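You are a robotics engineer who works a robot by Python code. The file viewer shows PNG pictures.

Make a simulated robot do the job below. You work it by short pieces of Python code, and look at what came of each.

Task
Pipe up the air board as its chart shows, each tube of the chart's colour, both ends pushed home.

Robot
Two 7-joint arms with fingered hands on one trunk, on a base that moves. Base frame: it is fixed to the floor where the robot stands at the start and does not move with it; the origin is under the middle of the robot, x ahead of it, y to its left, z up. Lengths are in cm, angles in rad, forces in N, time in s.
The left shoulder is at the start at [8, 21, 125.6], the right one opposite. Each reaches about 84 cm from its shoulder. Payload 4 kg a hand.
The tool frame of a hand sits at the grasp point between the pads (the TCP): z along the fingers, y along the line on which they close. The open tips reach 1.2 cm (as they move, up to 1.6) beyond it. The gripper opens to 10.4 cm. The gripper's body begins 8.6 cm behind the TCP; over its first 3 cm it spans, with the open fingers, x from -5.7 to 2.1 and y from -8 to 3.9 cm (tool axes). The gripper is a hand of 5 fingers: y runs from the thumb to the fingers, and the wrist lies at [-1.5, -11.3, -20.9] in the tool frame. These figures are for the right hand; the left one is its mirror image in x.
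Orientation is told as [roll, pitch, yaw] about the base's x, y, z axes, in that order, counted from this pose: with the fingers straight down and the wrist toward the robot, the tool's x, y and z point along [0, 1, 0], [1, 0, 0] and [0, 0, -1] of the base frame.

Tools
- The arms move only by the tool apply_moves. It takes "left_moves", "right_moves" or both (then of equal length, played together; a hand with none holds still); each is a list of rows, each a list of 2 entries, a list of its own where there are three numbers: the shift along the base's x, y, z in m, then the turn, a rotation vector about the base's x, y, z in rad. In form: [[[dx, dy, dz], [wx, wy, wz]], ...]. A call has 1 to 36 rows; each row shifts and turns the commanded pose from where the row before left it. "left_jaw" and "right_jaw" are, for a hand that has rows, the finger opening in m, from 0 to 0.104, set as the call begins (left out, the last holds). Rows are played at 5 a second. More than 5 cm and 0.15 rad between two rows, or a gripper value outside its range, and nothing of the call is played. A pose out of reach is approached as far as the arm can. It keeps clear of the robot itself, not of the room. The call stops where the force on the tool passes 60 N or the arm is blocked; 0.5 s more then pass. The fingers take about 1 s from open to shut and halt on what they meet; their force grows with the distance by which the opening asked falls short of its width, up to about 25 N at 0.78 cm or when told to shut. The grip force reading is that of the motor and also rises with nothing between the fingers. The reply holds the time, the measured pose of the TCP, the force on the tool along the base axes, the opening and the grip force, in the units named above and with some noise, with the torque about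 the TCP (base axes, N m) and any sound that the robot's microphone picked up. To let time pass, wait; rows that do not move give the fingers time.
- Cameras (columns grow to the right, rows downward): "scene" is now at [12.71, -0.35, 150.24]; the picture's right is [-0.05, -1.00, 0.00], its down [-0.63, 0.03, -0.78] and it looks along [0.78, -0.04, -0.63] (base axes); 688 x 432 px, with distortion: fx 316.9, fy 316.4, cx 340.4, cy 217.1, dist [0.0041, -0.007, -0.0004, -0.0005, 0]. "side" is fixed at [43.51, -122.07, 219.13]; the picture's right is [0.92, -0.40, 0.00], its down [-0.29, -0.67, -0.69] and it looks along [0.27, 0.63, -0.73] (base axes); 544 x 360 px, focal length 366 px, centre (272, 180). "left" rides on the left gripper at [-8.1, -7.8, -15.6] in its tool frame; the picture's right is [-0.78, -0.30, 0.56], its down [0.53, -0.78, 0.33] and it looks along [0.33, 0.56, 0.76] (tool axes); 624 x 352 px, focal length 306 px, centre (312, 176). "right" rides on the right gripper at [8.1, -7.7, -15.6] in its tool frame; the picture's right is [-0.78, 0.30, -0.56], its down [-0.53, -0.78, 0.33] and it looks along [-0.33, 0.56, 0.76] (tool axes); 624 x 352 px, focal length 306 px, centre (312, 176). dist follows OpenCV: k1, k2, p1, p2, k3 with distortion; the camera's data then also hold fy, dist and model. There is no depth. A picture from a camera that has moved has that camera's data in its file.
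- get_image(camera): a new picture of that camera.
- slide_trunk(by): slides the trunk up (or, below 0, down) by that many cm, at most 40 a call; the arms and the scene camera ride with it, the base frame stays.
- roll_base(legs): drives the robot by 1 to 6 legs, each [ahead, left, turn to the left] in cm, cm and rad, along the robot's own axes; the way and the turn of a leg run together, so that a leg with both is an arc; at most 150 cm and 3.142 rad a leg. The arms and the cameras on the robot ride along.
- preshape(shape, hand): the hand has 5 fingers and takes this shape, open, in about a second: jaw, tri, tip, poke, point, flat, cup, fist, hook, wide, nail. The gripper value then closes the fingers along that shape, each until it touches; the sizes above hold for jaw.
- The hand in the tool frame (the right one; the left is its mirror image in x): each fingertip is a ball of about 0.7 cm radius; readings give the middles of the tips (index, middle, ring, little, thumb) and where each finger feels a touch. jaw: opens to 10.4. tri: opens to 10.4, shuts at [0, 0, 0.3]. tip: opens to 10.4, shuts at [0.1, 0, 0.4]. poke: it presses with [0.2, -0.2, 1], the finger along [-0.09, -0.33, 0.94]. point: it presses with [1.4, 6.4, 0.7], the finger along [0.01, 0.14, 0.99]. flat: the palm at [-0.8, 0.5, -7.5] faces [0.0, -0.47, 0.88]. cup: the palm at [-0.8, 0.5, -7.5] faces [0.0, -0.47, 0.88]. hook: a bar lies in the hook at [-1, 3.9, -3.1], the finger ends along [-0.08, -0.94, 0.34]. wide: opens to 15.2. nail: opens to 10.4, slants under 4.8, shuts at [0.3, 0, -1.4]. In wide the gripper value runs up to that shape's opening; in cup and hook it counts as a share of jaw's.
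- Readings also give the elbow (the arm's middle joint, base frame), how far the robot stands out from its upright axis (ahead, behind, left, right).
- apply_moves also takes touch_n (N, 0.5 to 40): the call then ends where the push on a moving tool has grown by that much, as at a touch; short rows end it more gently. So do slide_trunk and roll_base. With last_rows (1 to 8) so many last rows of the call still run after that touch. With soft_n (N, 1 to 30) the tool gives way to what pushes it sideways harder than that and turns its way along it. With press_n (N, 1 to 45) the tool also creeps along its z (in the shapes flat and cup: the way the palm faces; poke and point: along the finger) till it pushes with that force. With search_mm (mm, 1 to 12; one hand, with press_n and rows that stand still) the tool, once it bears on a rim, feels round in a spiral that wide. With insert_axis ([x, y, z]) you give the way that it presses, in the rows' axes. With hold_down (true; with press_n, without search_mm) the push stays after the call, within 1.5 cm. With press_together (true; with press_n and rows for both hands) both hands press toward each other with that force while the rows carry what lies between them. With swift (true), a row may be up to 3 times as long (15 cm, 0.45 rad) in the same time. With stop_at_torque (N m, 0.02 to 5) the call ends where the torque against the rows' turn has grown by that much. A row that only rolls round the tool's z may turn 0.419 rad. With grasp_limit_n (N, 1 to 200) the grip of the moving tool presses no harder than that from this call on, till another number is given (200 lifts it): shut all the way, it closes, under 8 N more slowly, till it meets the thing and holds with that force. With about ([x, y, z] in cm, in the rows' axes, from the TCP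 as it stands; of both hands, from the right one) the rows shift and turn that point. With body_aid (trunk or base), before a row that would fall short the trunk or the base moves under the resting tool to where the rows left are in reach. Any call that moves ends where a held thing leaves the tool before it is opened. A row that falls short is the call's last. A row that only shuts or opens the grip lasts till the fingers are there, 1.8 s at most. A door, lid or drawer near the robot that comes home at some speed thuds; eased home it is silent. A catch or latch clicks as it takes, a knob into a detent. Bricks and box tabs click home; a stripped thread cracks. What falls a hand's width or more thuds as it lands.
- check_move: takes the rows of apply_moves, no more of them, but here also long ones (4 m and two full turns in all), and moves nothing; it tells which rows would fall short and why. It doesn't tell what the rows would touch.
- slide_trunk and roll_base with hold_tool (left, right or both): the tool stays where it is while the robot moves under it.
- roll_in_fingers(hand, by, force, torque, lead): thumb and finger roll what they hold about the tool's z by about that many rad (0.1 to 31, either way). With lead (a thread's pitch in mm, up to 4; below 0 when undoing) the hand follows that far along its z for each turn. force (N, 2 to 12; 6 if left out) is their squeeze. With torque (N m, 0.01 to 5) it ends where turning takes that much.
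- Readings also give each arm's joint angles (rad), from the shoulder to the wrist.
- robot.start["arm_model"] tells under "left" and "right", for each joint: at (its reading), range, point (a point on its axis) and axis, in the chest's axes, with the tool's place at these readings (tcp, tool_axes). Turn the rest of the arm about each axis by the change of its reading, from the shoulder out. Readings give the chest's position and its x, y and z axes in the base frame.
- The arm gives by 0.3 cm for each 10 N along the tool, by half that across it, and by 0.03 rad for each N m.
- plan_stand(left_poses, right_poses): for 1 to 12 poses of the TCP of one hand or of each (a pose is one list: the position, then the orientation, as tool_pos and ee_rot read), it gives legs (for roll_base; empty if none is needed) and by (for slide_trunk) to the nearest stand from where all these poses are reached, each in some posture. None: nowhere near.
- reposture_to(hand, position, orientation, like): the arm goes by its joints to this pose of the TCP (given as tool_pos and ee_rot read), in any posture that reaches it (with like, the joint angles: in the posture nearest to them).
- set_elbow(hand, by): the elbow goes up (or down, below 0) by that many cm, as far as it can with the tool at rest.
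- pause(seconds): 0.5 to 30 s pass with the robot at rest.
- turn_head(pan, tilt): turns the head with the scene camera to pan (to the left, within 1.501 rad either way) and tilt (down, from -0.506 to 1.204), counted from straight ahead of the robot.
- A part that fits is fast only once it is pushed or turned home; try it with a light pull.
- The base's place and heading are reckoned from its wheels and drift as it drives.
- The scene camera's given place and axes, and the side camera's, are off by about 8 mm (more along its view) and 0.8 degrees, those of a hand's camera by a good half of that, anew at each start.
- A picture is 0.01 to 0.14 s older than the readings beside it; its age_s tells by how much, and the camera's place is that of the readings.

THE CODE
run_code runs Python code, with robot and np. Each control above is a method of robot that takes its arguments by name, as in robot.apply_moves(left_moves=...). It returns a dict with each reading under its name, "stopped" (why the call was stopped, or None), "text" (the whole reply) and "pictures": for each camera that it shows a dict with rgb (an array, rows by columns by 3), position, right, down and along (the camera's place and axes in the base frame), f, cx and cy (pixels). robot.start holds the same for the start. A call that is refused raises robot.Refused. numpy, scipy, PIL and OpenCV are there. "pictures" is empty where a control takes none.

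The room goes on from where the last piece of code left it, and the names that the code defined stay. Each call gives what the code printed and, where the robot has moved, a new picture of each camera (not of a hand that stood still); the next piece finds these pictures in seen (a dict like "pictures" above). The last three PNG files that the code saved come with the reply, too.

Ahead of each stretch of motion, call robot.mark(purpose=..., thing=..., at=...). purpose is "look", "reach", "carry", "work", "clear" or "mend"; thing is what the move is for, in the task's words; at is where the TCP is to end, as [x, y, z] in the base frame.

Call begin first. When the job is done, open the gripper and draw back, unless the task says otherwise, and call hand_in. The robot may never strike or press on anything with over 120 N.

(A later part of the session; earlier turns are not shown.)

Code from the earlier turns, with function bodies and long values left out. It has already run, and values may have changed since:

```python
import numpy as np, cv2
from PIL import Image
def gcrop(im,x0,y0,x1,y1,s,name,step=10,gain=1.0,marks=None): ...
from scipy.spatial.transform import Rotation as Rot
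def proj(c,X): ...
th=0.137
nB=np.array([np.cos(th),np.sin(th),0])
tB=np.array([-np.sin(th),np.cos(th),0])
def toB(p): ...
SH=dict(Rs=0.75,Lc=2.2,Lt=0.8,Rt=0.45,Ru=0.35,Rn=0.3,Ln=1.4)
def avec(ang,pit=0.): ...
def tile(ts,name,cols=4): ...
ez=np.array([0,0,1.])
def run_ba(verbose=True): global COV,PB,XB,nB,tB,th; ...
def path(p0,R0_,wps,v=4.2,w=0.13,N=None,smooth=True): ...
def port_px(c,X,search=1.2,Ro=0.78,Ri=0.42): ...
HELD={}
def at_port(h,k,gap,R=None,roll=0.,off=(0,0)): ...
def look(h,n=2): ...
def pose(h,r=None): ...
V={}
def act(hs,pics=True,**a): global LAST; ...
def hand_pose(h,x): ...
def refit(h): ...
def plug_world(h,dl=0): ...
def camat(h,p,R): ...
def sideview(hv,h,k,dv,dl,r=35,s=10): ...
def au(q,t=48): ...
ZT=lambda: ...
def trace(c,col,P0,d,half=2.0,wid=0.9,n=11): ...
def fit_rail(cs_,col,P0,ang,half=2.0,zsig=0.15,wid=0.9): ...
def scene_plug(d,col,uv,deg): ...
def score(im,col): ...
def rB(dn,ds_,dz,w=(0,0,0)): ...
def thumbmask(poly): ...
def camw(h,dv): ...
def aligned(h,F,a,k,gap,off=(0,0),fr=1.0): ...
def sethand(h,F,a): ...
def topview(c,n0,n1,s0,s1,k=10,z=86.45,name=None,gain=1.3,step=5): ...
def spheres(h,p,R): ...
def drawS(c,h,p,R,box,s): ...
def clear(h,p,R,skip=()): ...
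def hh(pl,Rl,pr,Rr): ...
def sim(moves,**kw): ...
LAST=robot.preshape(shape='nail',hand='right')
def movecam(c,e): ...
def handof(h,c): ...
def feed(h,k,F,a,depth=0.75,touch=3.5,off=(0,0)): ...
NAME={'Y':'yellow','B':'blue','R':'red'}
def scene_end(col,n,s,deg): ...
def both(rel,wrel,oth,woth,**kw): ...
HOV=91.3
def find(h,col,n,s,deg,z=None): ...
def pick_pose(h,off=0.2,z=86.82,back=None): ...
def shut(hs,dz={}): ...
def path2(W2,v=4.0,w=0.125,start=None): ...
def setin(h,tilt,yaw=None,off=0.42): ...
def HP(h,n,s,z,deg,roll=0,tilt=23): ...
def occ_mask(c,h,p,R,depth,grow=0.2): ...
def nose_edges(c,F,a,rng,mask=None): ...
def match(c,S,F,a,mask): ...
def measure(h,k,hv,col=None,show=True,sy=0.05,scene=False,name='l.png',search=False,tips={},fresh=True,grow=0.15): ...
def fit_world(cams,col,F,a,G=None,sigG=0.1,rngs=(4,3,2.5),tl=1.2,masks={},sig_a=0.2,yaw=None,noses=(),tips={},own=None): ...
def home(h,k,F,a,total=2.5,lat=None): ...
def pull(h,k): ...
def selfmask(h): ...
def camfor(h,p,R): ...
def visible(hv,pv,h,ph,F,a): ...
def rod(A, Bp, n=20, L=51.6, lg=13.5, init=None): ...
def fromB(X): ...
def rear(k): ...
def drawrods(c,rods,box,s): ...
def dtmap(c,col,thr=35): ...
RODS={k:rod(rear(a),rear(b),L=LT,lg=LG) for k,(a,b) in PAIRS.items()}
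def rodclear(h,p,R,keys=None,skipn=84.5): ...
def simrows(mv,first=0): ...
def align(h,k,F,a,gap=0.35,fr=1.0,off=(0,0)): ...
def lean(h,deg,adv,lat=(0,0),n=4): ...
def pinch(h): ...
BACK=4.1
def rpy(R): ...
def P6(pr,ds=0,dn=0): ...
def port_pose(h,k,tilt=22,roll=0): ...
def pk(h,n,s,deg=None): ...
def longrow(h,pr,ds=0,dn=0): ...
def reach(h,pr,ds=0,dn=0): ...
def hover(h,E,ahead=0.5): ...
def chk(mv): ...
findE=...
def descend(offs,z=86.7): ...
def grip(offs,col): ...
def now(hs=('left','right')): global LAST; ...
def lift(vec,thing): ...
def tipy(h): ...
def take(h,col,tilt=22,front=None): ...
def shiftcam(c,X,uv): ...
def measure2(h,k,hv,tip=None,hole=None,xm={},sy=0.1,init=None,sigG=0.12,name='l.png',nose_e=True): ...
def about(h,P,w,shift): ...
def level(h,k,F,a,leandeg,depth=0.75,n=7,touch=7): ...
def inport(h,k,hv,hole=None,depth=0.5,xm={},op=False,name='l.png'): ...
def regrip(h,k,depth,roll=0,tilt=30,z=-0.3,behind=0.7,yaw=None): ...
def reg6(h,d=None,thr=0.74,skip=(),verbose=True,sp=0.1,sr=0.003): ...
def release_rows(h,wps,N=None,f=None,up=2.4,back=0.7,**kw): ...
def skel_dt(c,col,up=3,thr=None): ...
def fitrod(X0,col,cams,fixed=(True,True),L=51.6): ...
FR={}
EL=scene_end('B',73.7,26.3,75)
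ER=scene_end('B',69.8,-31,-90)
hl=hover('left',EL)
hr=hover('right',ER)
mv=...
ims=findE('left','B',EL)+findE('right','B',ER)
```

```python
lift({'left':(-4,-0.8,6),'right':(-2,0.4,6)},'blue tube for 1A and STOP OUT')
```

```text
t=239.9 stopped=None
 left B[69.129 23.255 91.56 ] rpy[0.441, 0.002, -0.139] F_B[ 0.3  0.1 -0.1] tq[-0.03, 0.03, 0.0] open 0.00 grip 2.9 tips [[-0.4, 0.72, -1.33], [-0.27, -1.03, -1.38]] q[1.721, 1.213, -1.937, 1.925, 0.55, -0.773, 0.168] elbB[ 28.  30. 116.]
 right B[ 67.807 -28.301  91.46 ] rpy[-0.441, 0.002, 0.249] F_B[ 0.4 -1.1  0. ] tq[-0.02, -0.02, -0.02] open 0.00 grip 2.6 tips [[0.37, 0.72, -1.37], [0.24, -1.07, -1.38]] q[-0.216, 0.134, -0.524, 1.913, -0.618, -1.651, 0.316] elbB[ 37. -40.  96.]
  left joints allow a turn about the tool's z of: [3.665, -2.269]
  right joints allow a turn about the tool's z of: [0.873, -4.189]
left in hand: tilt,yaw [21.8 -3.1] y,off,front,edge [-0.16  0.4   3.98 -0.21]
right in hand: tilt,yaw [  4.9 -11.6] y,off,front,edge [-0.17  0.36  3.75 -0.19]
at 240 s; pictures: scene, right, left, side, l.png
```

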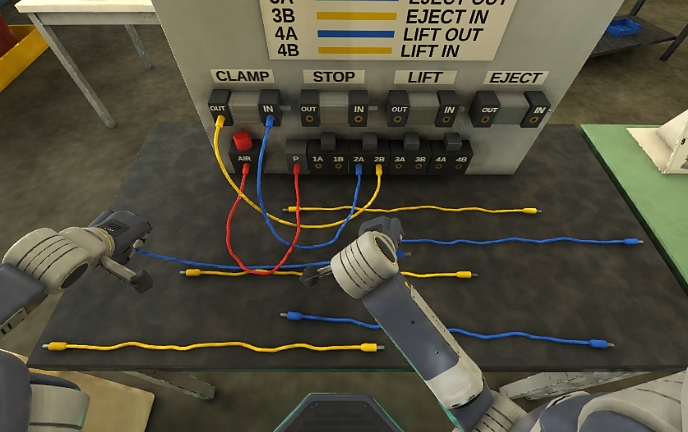

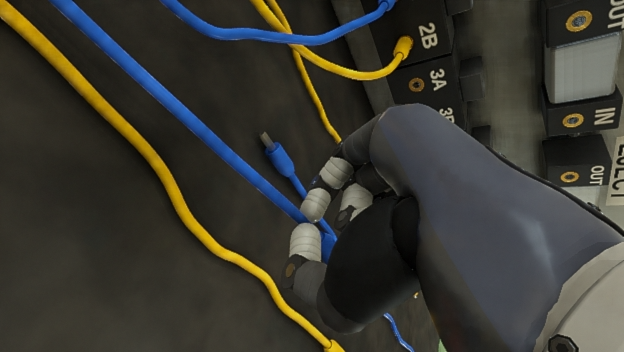

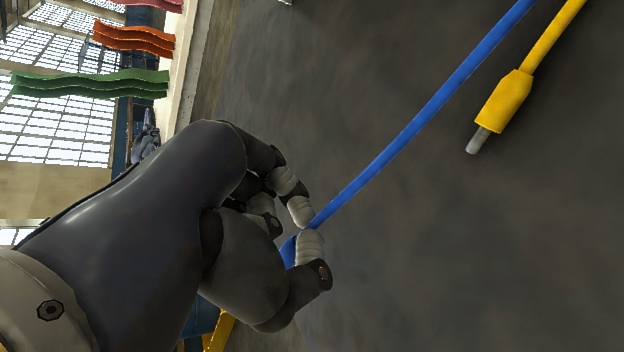

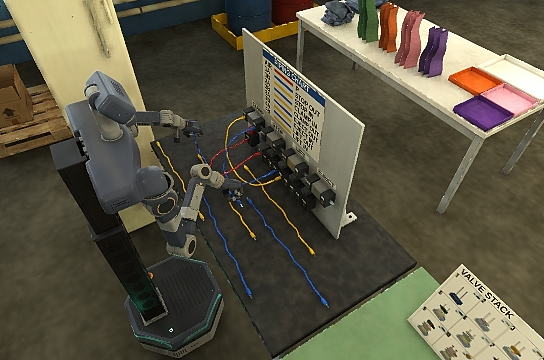

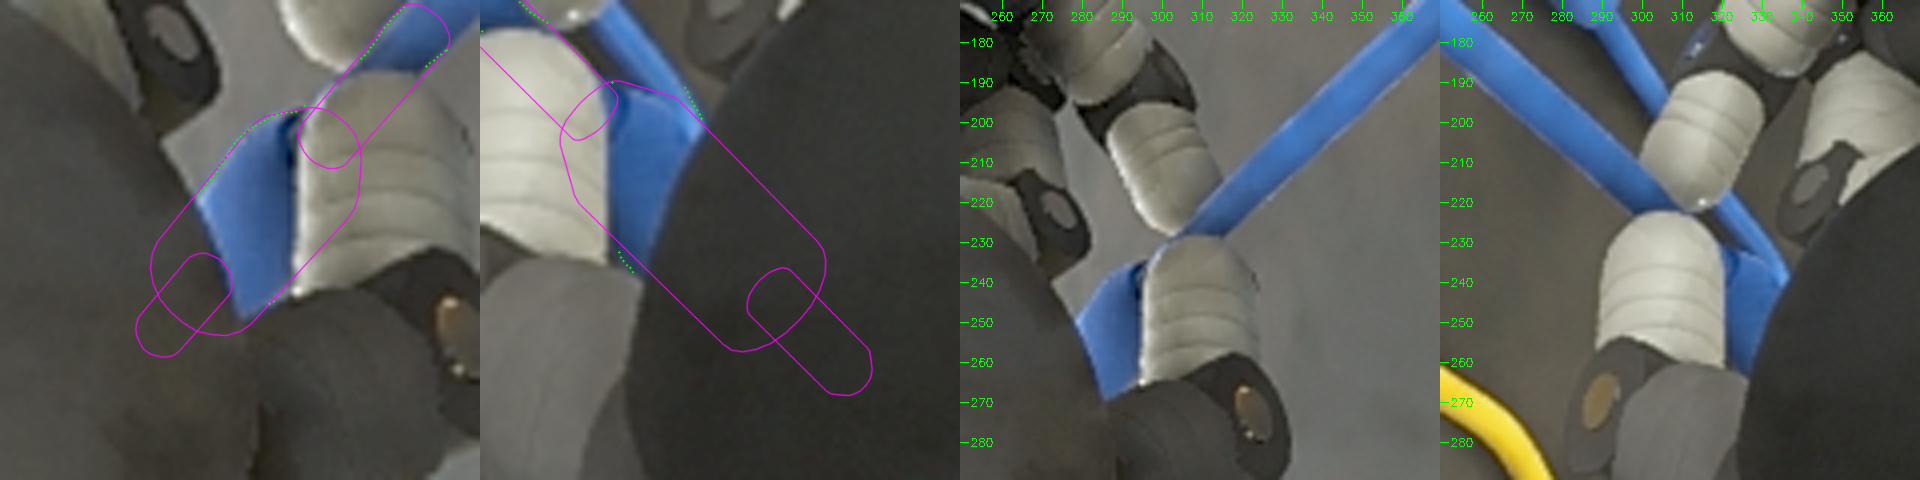

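```python
HELD['right']['x'][4]=4.05;setin('right',23,yaw=-4,off=0.38)
k='1A'
for ro in (0,10,-10):
    ph=at_port('right',k,-1.4,roll=np.radians(ro));print(ro,clear('right',*ph).round(1),rodclear('right',*ph))
pr=at_port('right',k,2.0,roll=np.radians(5))
for pv in [HP('left',84.5,11,99,0,-20,20),HP('left',83,11,98,0,-20,20),HP('left',82,10,100,0,-10,20),HP('left',84,11,98,0,-10,23)]:
    print('   ',visible('left',pv,'right',pr,PB['ports'][k]-nB*3.4,nB),clear('left',*pv).round(1).min(),rodclear('left',*pv),'%.1f'%hh(*pv,*pr))
pv=HP('left',84,11.5,98.5,0,-15,21)
W2={'left':[HP('left',59,21.5,94.5,80,0,25),HP('left',61,18,103,55,0,25),HP('left',74,13,103,15,-8,23),pv],
    'right':[HP('right',59,-28,94.5,-86,0,25),HP('right',62,-24,103,-55,0,25),HP('right',76,-15.5,100.5,-12,3,23),pr]}
mv=path2(W2,v=3.4,w=0.11);simrows(mv)
```

```text
0 [ 1.  10.3 11.9  2.   2.3  5.7  7.5 15.9  9.6  6.8  5.6 12.6  2.2] {'Y1': 9.4, '2A': 5.6, 'red': 1.6}
10 [ 1.  11.  12.6  1.8  2.4  5.7  7.6 17.1  8.6  8.   4.9 13.2  2.5] {'Y1': 8.4, '2A': 4.8, 'red': 2.1}
-10 [ 0.7  9.7 11.2  2.4  2.3  5.7  7.4 14.7 10.5  5.8  6.  12.1  1.5] {'Y1': 9.2, '2A': 6.2, 'red': 0.9}
    ([1, 1, 1, 1, 1, 1], array([321., 106.]), 'dist 41 elev 19 az 23') 3.9 {'Y1': 4.1, '2A': 11.4, 'red': 7.5} 17.9
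    ([1, 1, 1, 1, 1, 1], array([309., 111.]), 'dist 41 elev 18 az 25') 5.4 {'Y1': 4.4, '2A': 11.1, 'red': 7.0} 17.7
    ([1, 1, 1, 1, 1, 1], array([291., 110.]), 'dist 41 elev 25 az 28') 3.9 {'Y1': 2.1, '2A': 9.3, 'red': 7.8} 16.6
    ([1, 1, 1, 1, 1, 1], array([287.,  85.]), 'dist 40 elev 20 az 26') 4.4 {'Y1': 3.3, '2A': 11.1, 'red': 6.5} 17.2
span start 51.6 max 51.7 end 24.8
left board 4.5 table 6.0 plugs 5.0 rods {'Y1': (4.0, 19), '2A': (11.0, 19), 'red': (7.4, 21)} step 3.9 0.091
right board 4.2 table 5.8 plugs 4.6 rods {'Y1': (6.6, 20), '2A': (5.2, 21), 'red': (1.8, 21)} step 3.6 0.096
hands 18.0; 22 rows: every row is in reach
at 240 s; pictures: scene, side
```

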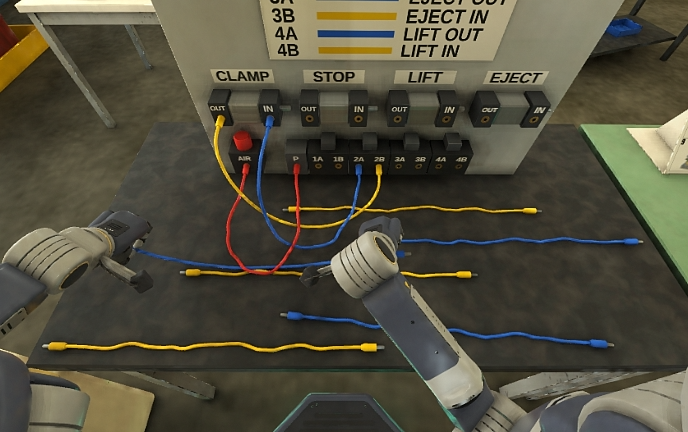

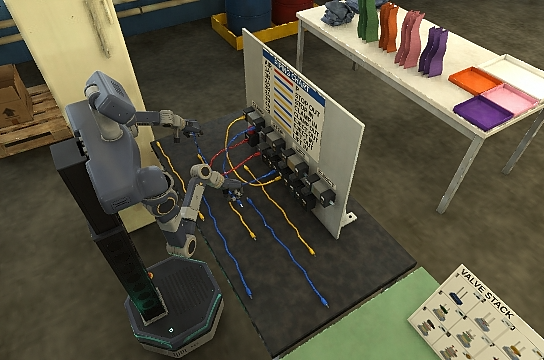

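```python
W2={'left':[HP('left',61,22,94,78,0,25),HP('left',57.5,21,99,76,0,25)],
    'right':[HP('right',61,-27.8,94,-84,0,25),HP('right',57.5,-27,99,-78,0,25)]}
mv=path2(W2,v=3.0,w=0.11);t=chk(mv);print(t)
if 'every row' in t:
    robot.mark(purpose='carry',thing='blue tube for 1A and STOP OUT',at=W2['right'][-1][0].round(1).tolist())
    r=act(['left','right'],**mv)
    tile([take(h,'B') for h in('left','right')],'l.png')
```

```text
span start 51.6 max 51.7 end 49.5
every row is in reach
t=246.2 stopped=None
 left B[58.029 21.863 97.79 ] rpy[0.435, 0.003, -0.097] F_B[ 0.1  0.5 -0.6] tq[0.02, 0.0, 0.02] open 0.01 grip 3.6 tips [[-0.45, 0.58, -1.26], [-0.27, -1.03, -1.38]] q[1.405, -0.024, -0.442, 2.316, 0.445, -1.655, -1.164] elbB[33. -0. 96.]
 right B[ 57.789 -27.583  97.87 ] rpy[-0.432, 0.001, 0.347] F_B[-0.  -0.1 -0.4] tq[-0.01, 0.01, 0.0] open 0.00 grip 2.9 tips [[0.36, 0.64, -1.25], [0.24, -1.07, -1.38]] q[-0.365, 0.045, -0.663, 2.267, -0.771, -1.953, 0.246] elbB[ 35. -41.  96.]
  left joints allow a turn about the tool's z of: [4.189, -1.222]
  right joints allow a turn about the tool's z of: [0.175, -0.698]
left in hand: tilt,yaw [20.3 -1.7] y,off,front,edge [-0.16  0.36  4.1  -0.23]
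right in hand: tilt,yaw [ 3.3 -2.9] y,off,front,edge [-0.17  0.36  4.06 -0.2 ]
at 247 s; pictures: scene, right, left, side, l.png
```

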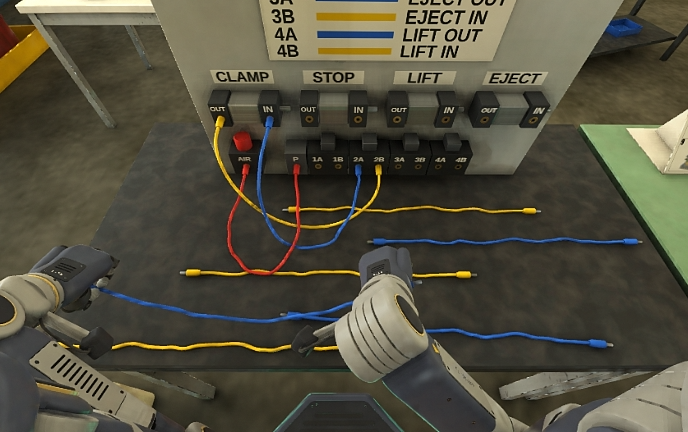

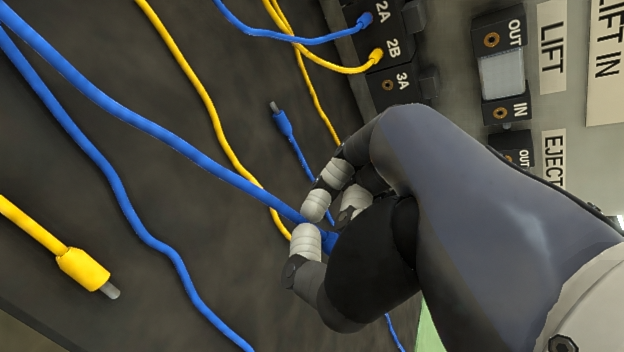

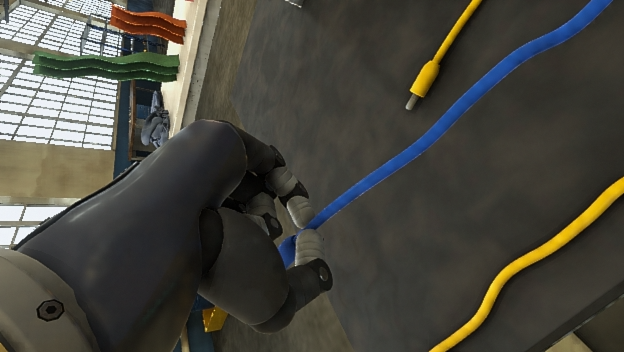

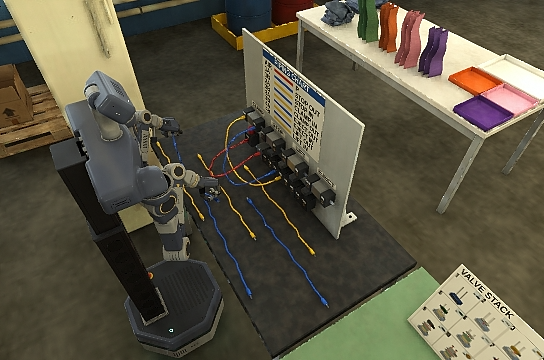

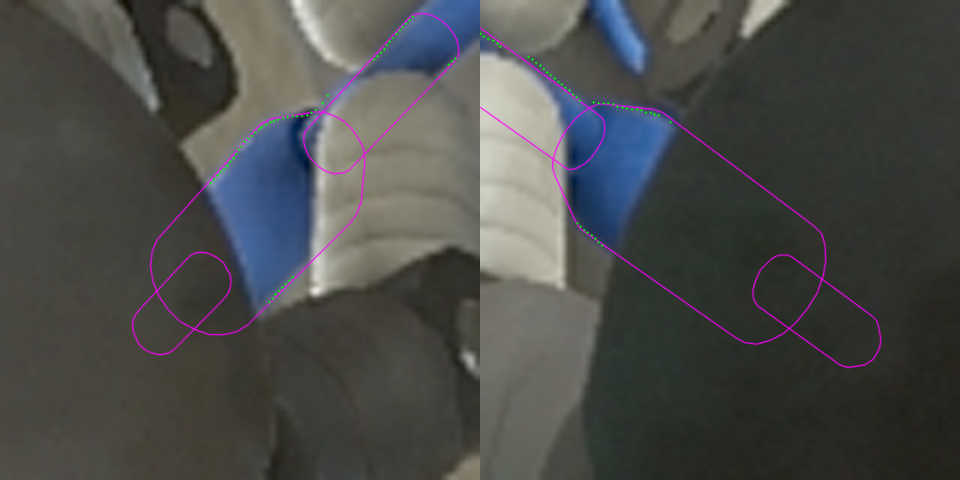

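```python
print([ (j['range']) for j in robot.start['arm_model']['right']['joints']] if 'joints' in robot.start['arm_model']['right'] else robot.start['arm_model']['right'])
print(toB(pinch('left')),toB(pinch('right')))
W2={'left':[HP('left',61,21.5,103,76,0,27)],
    'right':[HP('right',61,-27.7,103,-78,0,42)]}
mv=path2(W2,v=2.0,w=0.09);simrows(mv)
```

```text
{'at': [0.4194, 0.20281, 0.1316, 2.18515, 0.30561, -1.80711, -0.39462], 'range': [[-1.8675, 1.8675], [-1.15192, 2.16421], [-2.56563, 2.56563], [0.03491, 2.56563], [-2.86234, 2.86234], [-2.00713, 2.00713], [-3.00197, 3.00197]], 'point': [[7.71, -21.09, 7.01], [7.72, -21.09, 0.01], [9.4, -21.82, -8.8], [11.64, -22.49, -29.76], [15.88, -25.36, -21.4], [27.58, -33.0, -6.53], [31.81, -32.99, -12.11]], 'axis': [[0.0022, 0.0007, -1.0], [-0.4072, -0.9134, -0.0015], [0.186, -0.0813, -0.9792], [-0.521, -0.8531, -0.0282], [0.5735, -0.3743, 0.7287], [-0.3066, -0.9229, -0.2327], [0.6044, 0.0001, -0.7967]], 'slides': [False, False, False, False, False, False, False], 'tcp': [38.99, -31.49, -27.42], 'tool_axes': [[0.0004, 1.0, 0.0004], [1.0, -0.0004, 0.0032], [0.0032, 0.0004, -1.0]]}
left no ports
[57.634 21.215 98.647] [ 57.592 -27.024  98.65 ]
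span start 49.6 max 51.1 end 51.1
left board 28.4 table 12.7 plugs 26.9 rods {'Y1': (21.3, 4), '2A': (24.7, 4), 'red': (20.4, 0)} step 1.5 0.010
right board 25.8 table 12.7 plugs 25.1 rods {'Y1': (19.3, 2), '2A': (17.9, 0), 'red': (20.8, 0)} step 1.6 0.083
hands 20.0; 5 rows: every row is in reach
at 247 s; pictures: scene, side
```

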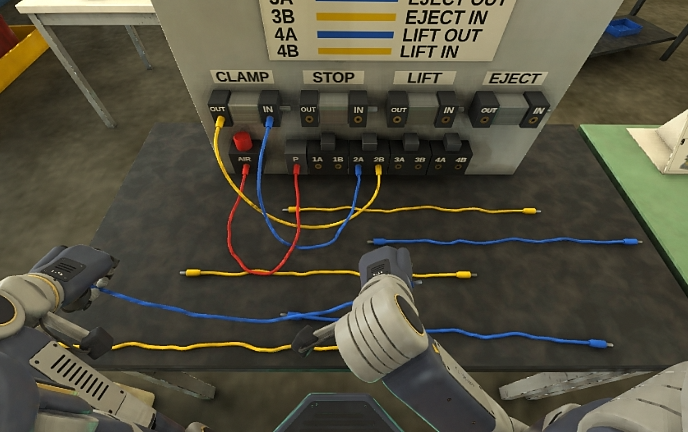

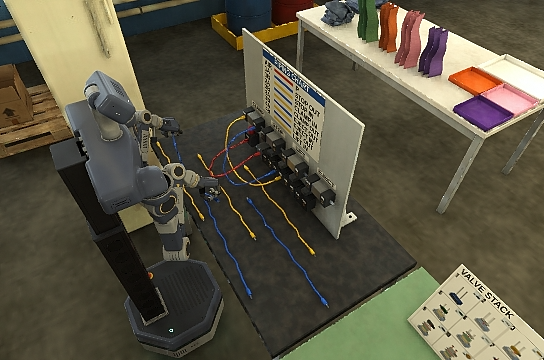

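```python
W2={'left':[HP('left',61,22,103,78,0,27)],
    'right':[HP('right',61,-28.4,103,-80,0,43)]}
mv=path2(W2,v=2.0,w=0.09);t=chk(mv);print(t)
if 'every row' in t:
    robot.mark(purpose='carry',thing='blue tube for 1A and STOP OUT',at=W2['right'][-1][0].round(1).tolist())
    r=act(['left','right'],**mv)
    tile([take(h,'B') for h in('left','right')],'l.png')
```

```text
span start 49.6 max 52.3 end 52.3
every row is in reach
t=248.7 stopped=None
 left B[ 61.31   22.867 101.86 ] rpy[0.467, 0.0, -0.078] F_B[ 0.6 -0.6 -0.5] tq[-0.01, -0.01, 0.0] open 0.01 grip 3.3 tips [[-0.45, 0.58, -1.26], [-0.27, -1.03, -1.38]] q[1.302, 0.222, -0.503, 2.29, 0.421, -1.728, -0.913] elbB[35.  7. 96.]
 right B[ 61.371 -29.408 102.11 ] rpy[-0.754, -0.004, 0.311] F_B[ 0.3 -0.9 -0.3] tq[-0.01, 0.01, -0.01] open 0.00 grip 3.1 tips [[0.36, 0.64, -1.25], [0.24, -1.07, -1.38]] q[-0.883, 0.223, -0.154, 2.107, -1.075, -2.016, -0.061] elbB[ 38. -37.  96.]
  left joints allow a turn about the tool's z of: [3.84, -1.92]
  right joints allow a turn about the tool's z of: [2.967, -2.967]
left in hand: tilt,yaw [21.3 -2.3] y,off,front,edge [-0.15  0.36  4.05 -0.26]
right in hand: tilt,yaw [20.2 -3.6] y,off,front,edge [-0.17  0.36  4.1  -0.41]
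at 249 s; pictures: scene, right, left, side, l.png
```

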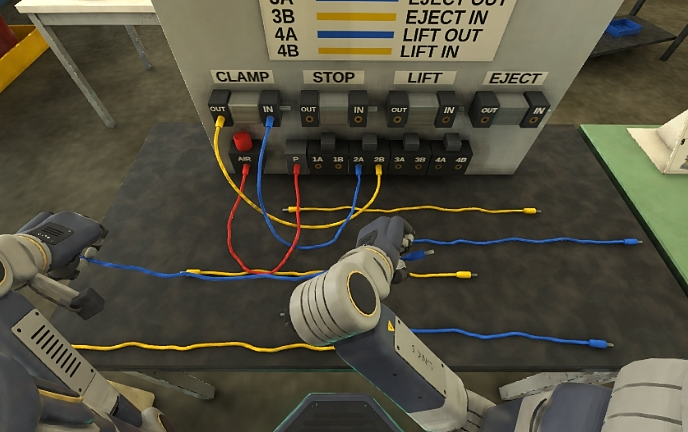

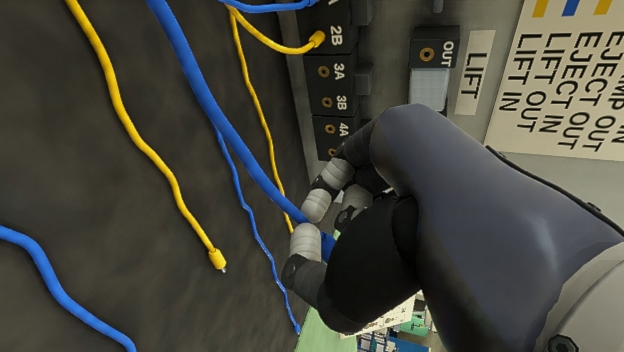

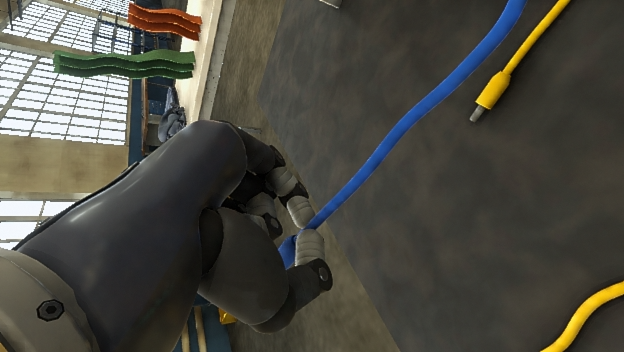

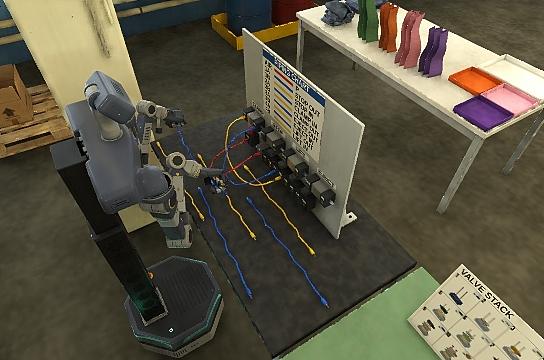

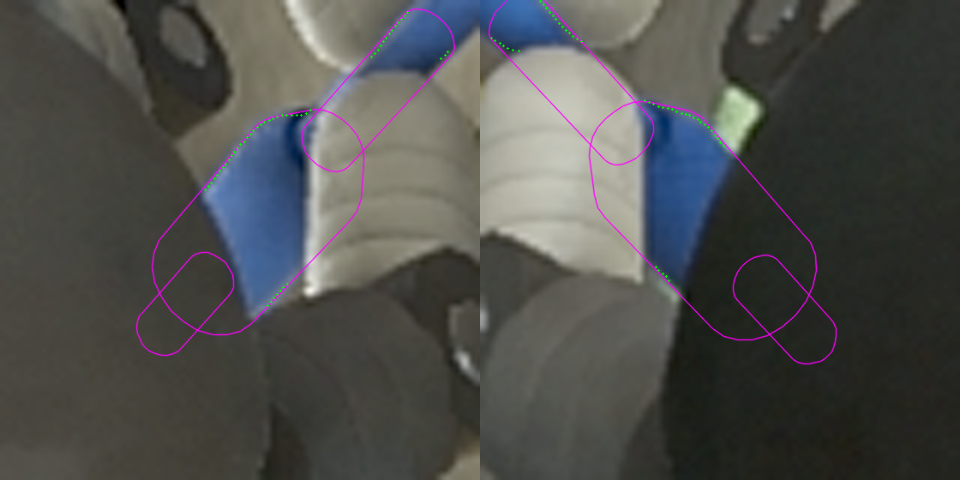

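```python
pr=at_port('right','1A',2.2,roll=np.radians(6))
pv=HP('left',84,11.5,98.5,0,-15,21)
W2={'left':[HP('left',65,18.5,104.5,52,0,28),HP('left',75,13,103,15,-8,24),pv],
    'right':[HP('right',65.5,-23.5,104.5,-52,0,40),HP('right',76,-15.5,101,-12,3,30),pr]}
mv=path2(W2,v=3.2,w=0.1);simrows(mv);t=chk(mv)
if 'every row' in t:
    robot.mark(purpose='carry',thing='blue tube to 1A',at=pr[0].round(1).tolist())
    r=act(['left','right'],**mv,grasp_limit_n=11)
    F,a=measure('right','1A','left',search=True)
```

```text
span start 52.3 max 52.3 end 24.8
left board 4.5 table 11.6 plugs 5.0 rods {'Y1': (4.0, 14), '2A': (11.0, 14), 'red': (7.4, 16)} step 3.2 0.092
right board 4.2 table 7.6 plugs 4.6 rods {'Y1': (6.5, 15), '2A': (5.2, 16), 'red': (1.8, 16)} step 3.1 0.099
hands 18.1; 17 rows: every row is in reach
t=252.8 stopped=None
 left B[84.975 11.319 97.33 ] rpy[0.375, -0.272, -1.433] F_B[-0.3 -0.1  0.6] tq[0.0, -0.02, -0.02] open 0.00 grip 5.1 tips [[-0.45, 0.58, -1.26], [-0.27, -1.03, -1.38]] q[0.75, 0.922, -0.518, 0.916, 1.398, -1.655, -1.85] elbB[ 51.  18. 107.]
 right B[ 83.633 -13.162  93.14 ] rpy[-0.362, -0.108, 1.78] F_B[ 0.2  0.3 -0.3] tq[0.0, -0.02, 0.02] open 0.00 grip 4.8 tips [[0.36, 0.64, -1.25], [0.24, -1.07, -1.38]] q[-0.377, 0.688, 0.162, 1.176, 0.586, -1.393, -1.485] elbB[ 51. -33. 101.]
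  left joints allow a turn about the tool's z of: [1.396, -3.665]
  right joints allow a turn about the tool's z of: [4.014, -1.92]
search [ 5.8 10.  -9.2  4.1]
right nose-port [-2.47 -0.53  0.62] axis [ 0.979 -0.143  0.147] sd [0.04 0.1  0.05] edge [-0.2 -0.4] behind 4.08 tilt 10.8 yaw -11.0 Gres [-0.   -0.01 -0.03]
at 254 s; pictures: scene, right, left, side, l.png
```

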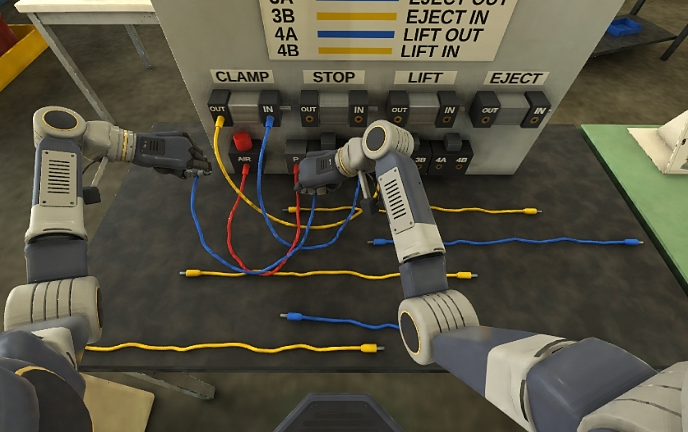

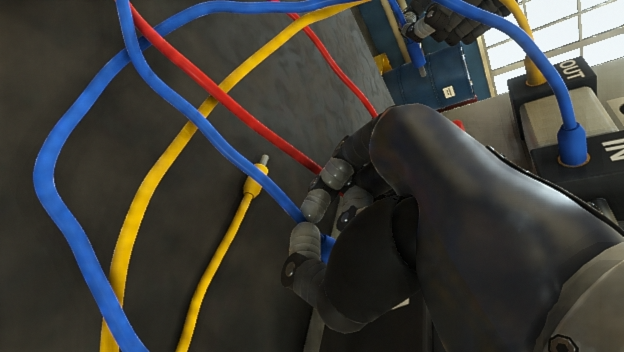

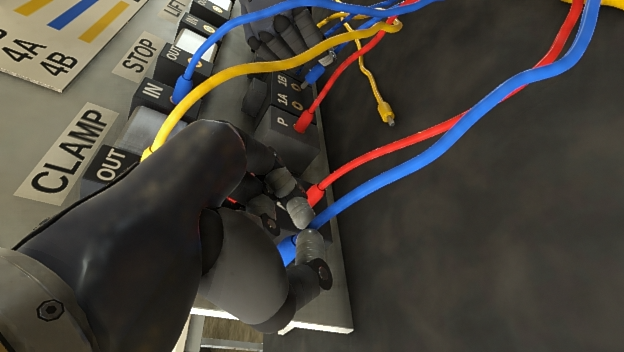

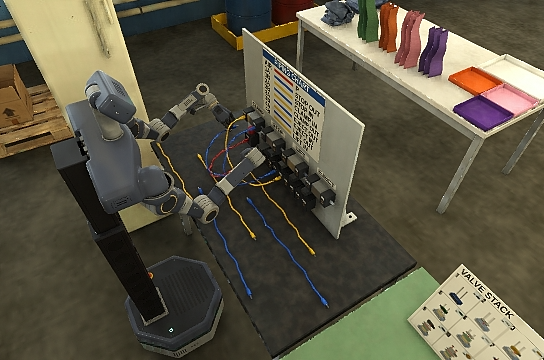

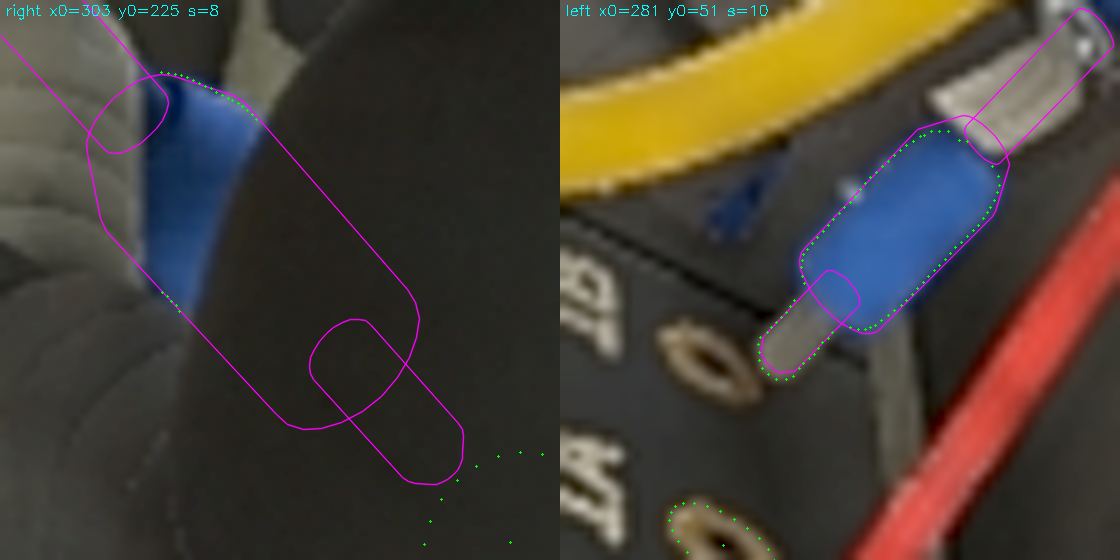

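```python
for fr in (0.4,0.6,0.8,1.0):
    p_,R_=aligned('right',F,a,'1A',-1.4,fr=fr);print(fr,clear('right',p_,R_).round(1),rodclear('right',p_,R_),np.degrees(np.arcsin(R_[:,2]@nB)).round(1))
print(LAST['right_fingertips'])
```

```text
0.4 [ 0.3 10.1 11.7  1.6  1.7  5.3  7.1 16.2  9.   7.4  5.  12.4  1.8] {'Y1': 9.2, '2A': 5.1, 'red': 1.5} 16.3
0.6 [ 0.2 10.2 11.7  1.4  1.4  5.2  7.2 16.3  8.9  7.4  4.9 12.6  2. ] {'Y1': 9.1, '2A': 5.0, 'red': 1.7} 14.4
0.8 [ 0.1 10.3 11.8  1.3  0.9  5.1  7.4 16.4  8.7  7.4  4.8 12.8  2.2] {'Y1': 9.0, '2A': 5.0, 'red': 1.9} 12.5
1.0 [-0.  10.4 11.9  1.2  0.   4.8  7.6 16.5  8.6  7.4  4.7 12.9  2.4] {'Y1': 8.9, '2A': 5.0, 'red': 2.1} 10.5
[[0.36, 0.64, -1.25], [-0.81, -0.32, -5.92], [-2.5, -0.43, -6.61], [-3.64, -0.55, -7.08], [0.24, -1.07, -1.38]]
at 254 s; pictures: none, as the robot has not moved
```

```python
def aligned2(h,F,a,k,gap,fp=1.,fy=1.,off=(0,0)):
    p,R=pose(h);b=toB(a);Q=Rot.from_rotvec(tB*np.arcsin(b[2])*fp-ez*np.arctan2(b[1],b[0])*fy).as_matrix()
    N=F+a*SH['Ln'];Nt=PB['ports'][k]-nB*gap+tB*off[0]+ez*off[1]
    return Nt+Q@(p-N),Q@R,Q@a
def align2(h,k,F,a,gap=0.45,fp=1.,fy=1.,off=(0,0),**kw):
    pA,RA,an=aligned2(h,F,a,k,gap+0.55,fp,fy,off);print('axis after',toB(an),'clear at home',clear(h,pA+nB*(gap+1.95),RA).round(1)[:6])
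    robot.mark(purpose='carry',thing='%s tube to %s'%(NAME[HELD[h]['col']],k),at=(pA+nB*0.55).round(1).tolist())
    rows=path(*pose(h),[(pA,RA)],v=0.9,w=0.07)+[rB(0.3,0,0),rB(0.25,0,0)]
    return act([h],**{h+'_moves':rows},**kw)
print(toB(aligned2('right',F,a,'1A',1,0.6,0.6)[2]))
r=align2('right','1A',F,a,gap=0.6,fp=0.6,fy=0.65,grasp_limit_n=25)
F,a=measure('right','1A','left',search=True,sy=0.1)
```

```text
[ 0.997 -0.057  0.059]
axis after [ 0.997 -0.05   0.059] clear at home [ 0.2 10.3 11.8  1.4  1.4  5.2]
t=255.5 stopped=None
 right B[ 85.385 -13.196  93.01 ] rpy[-0.267, -0.113, 1.859] F_B[-0.3  0.5  0. ] tq[0.0, 0.04, -0.02] open 0.00 grip 10.9 tips [[0.36, 0.64, -1.25], [0.31, -1.06, -1.5]] q[-0.326, 0.841, 0.159, 0.932, 0.625, -1.464, -1.566] elbB[ 54. -33. 104.]
  right joints allow a turn about the tool's z of: [3.665, -0.873]
search [  5.1  10.  -13.2   4.4]
right nose-port [-0.5  -0.24  0.14] axis [ 0.997 -0.068  0.024] sd [0.05 0.1  0.05] edge [-0.1 -0.3] behind 4.26 tilt 12.5 yaw -12.1 Gres [ 0.04 -0.04  0.12]
at 256 s; pictures: scene, right, side, l.png
```

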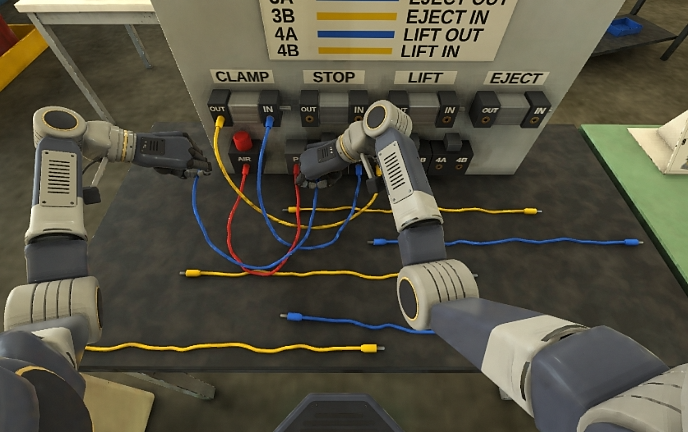

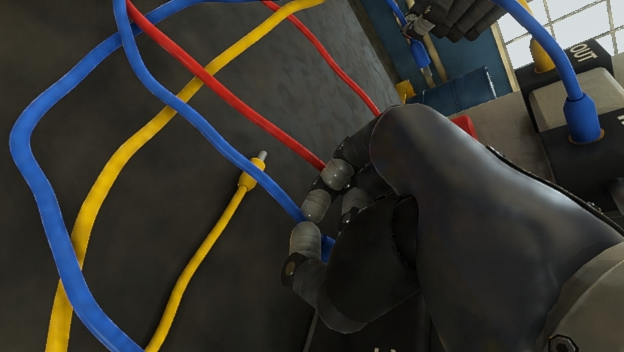

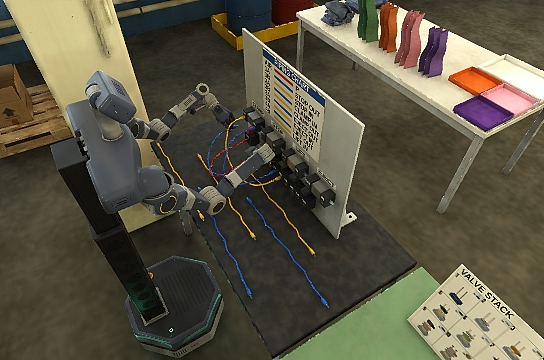

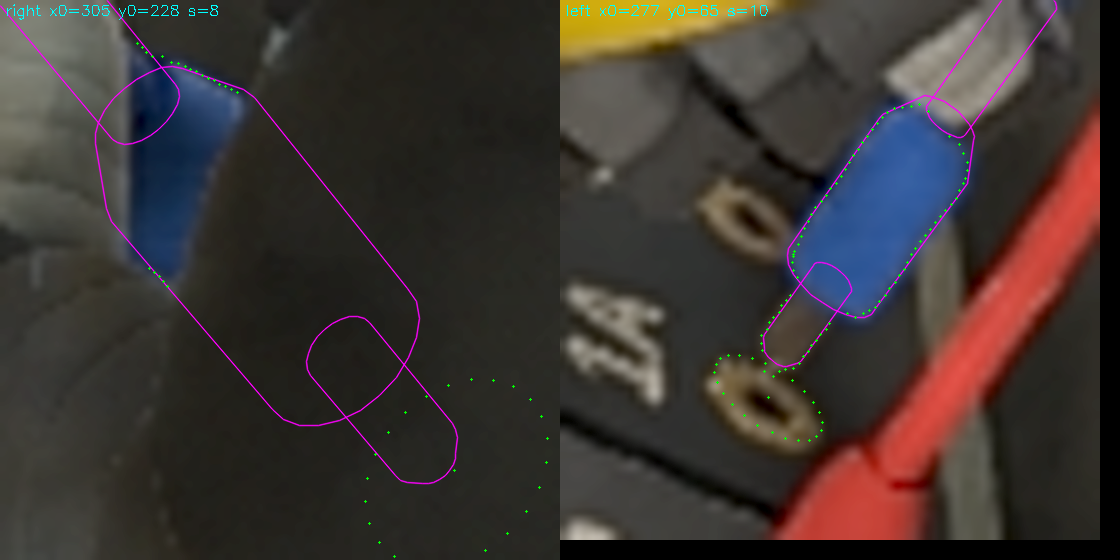

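```python
V['right']=look('right',6);V['left']=look('left',8)
cl=reg6('left');cr=reg6('right',skip=('1A',))
for k_ in('1A','1B'): print(k_,proj(cl,PB['ports'][k_])[0].round(2),port_px(cl,PB['ports'][k_],0.6))
F,a=measure2('right','1A','left',hole=port_px(cl,PB['ports']['1A'],0.6)[0],sy=0.12)
Image.fromarray(gcrop(V['right']['rgb'],270,180,360,280,8,None,gain=2.6)).save('a.png')
```

```text
left reg 0 rings 2 plugs dB [ 0.07 -0.03  0.04] mrad [-5.  -0.1  0.7]
right reg 0 rings 2 plugs dB [-0.05  0.    0.  ] mrad [ 1.9 -0.4  2.9]
1A [297.35 104.32] (array([295.668, 104.276]), 0.42289167642593384)
1B [296.22  86.19] (array([294.369,  86.253]), 0.489907830953598)
shift px [-1.69 -0.05]
right nose-port [-0.59 -0.02  0.01] axis [ 0.999 -0.026  0.03 ] sd [0.05 0.1  0.05] edge [-0.3 -0.3] behind 4.16 tilt 12.4 yaw -9.7 Gres [-0.01  0.   -0.03]
at 256 s; pictures: l.png, a.png
```

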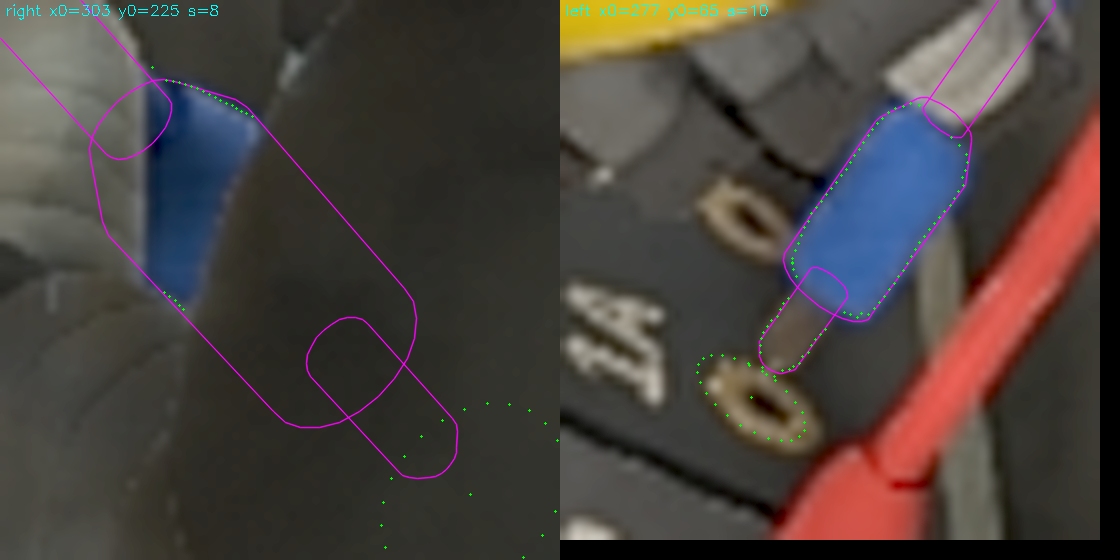

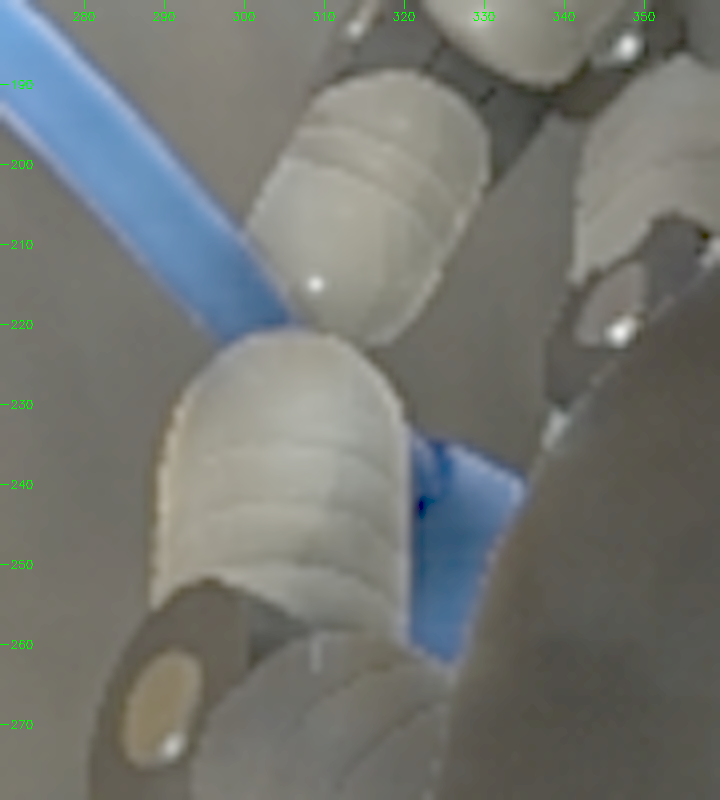

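```python
F,a=measure2('right','1A','left',hole=(297.0,104.95),sy=0.12)
```

```text
shift px [-0.35  0.63]
right nose-port [-0.55 -0.26  0.14] axis [ 0.997 -0.069  0.021] sd [0.05 0.1  0.05] edge [-0.2 -0.2] behind 4.22 tilt 12.7 yaw -12.2 Gres [ 0.04 -0.02  0.14]
at 256 s; pictures: l.png
```

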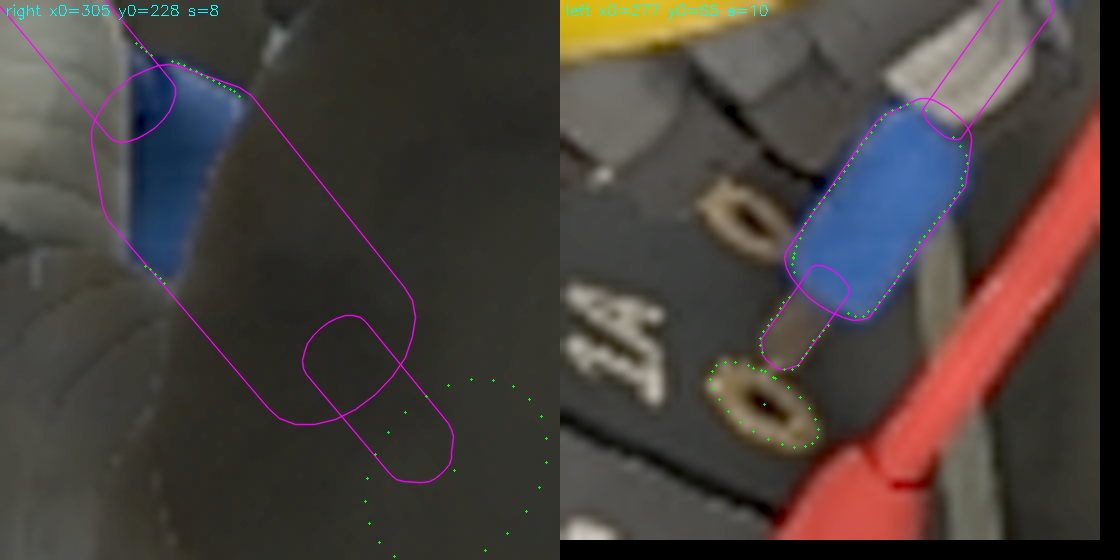

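```python
r=feed('right','1A',F,a,off=(0.0,0.04))
V['right']=look('right',3);V['left']=look('left',6)
F,a=measure2('right','1A','left',hole=(297.0,104.95),sy=0.12)
```

```text
t=257.0 stopped=stopped in row 5 (right hand): the force on the tool changed by as much as was asked; the commanded pose now lies on the row's line, as far along as the tool got
 right B[ 85.944 -12.951  92.76 ] rpy[-0.267, -0.113, 1.861] F_B[-3.3  1.3 -0.2] tq[0.01, -0.03, -0.02] open 0.00 grip 16.2 tips [[0.36, 0.64, -1.25], [0.24, -0.88, -1.48]] q[-0.323, 0.869, 0.155, 0.876, 0.627, -1.442, -1.583] elbB[ 55. -33. 105.]
  right joints allow a turn about the tool's z of: [3.491, -0.698]
  stopped in row 5 (right hand): the force on the tool changed by as much as was asked; the commanded pose now lies on the row's line, as far along as the tool got
shift px [-0.4   0.64]
right nose-port [ 0.01  0.07 -0.08] axis [ 0.996 -0.086  0.019] sd [0.05 0.12 0.06] edge [-0.2 -0.5] behind 4.04 tilt 12.6 yaw -13.2 Gres [ 0.05 -0.06  0.16]
at 257 s; pictures: scene, right, side, l.png
```

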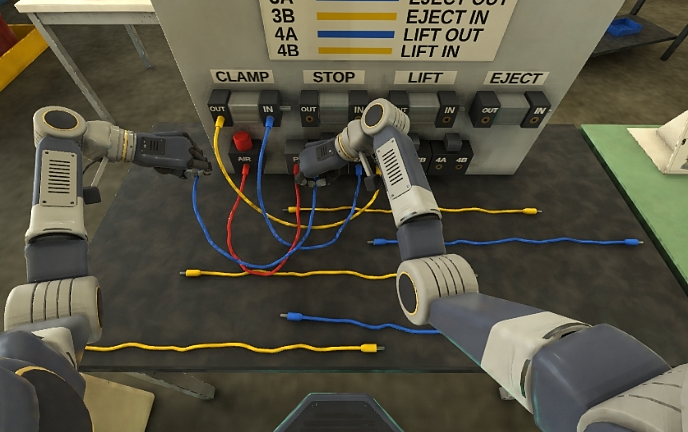

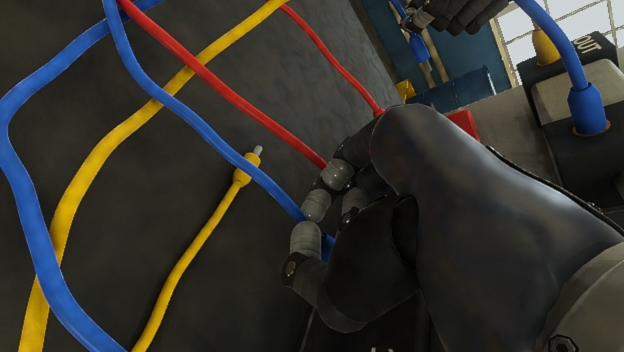

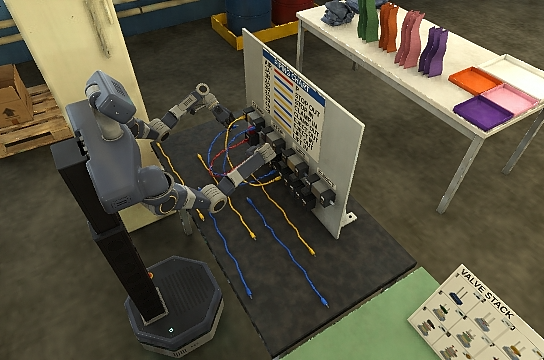

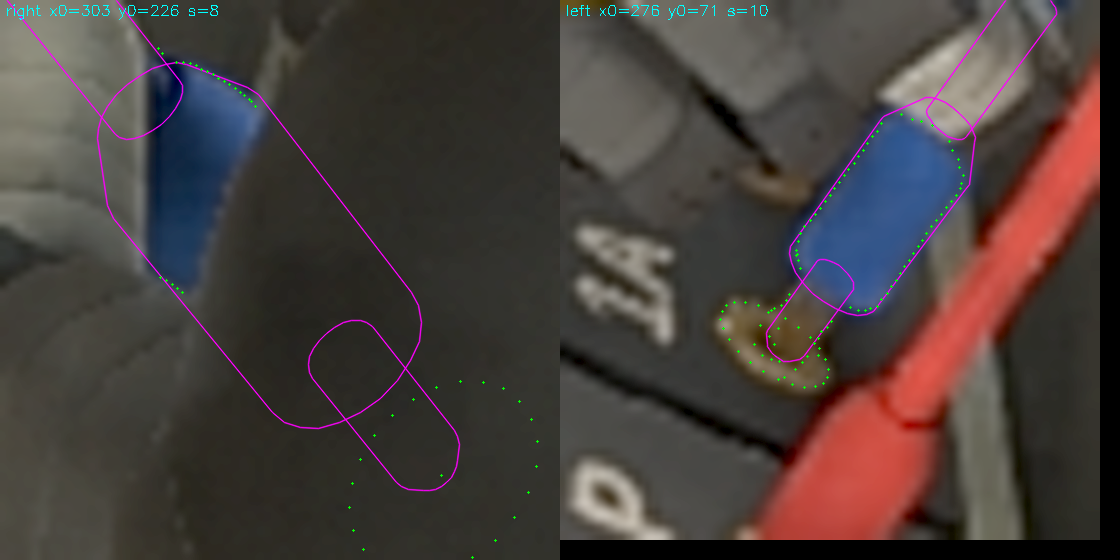

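```python
robot.mark(purpose='work',thing='blue tube into 1A',at=(pose('right')[0]+nB*1.4).round(1).tolist())
r=act(['right'],right_moves=[rB(-0.45,-0.02,0.04),rB(0.05,-0.04,0.08)])
V['right']=look('right',4);V['left']=look('left',8)
F,a=measure2('right','1A','left',hole=(297.0,104.95),sy=0.12)
```

```text
t=257.9 stopped=None
 right B[ 85.731 -13.103  92.88 ] rpy[-0.267, -0.113, 1.859] F_B[ 0.   0.1 -0.8] tq[-0.01, 0.0, 0.01] open 0.00 grip 11.0 tips [[0.36, 0.64, -1.25], [0.26, -0.85, -1.37]] q[-0.323, 0.855, 0.155, 0.906, 0.627, -1.454, -1.574] elbB[ 55. -33. 105.]
  right joints allow a turn about the tool's z of: [3.491, -0.873]
shift px [-0.45  0.6 ]
right nose-port [-0.19 -0.09  0.08] axis [ 0.996 -0.076  0.037] sd [0.05 0.11 0.06] edge [-0.2 -0.4] behind 4.14 tilt 11.8 yaw -12.5 Gres [ 0.03 -0.03  0.09]
at 258 s; pictures: scene, right, side, l.png
```

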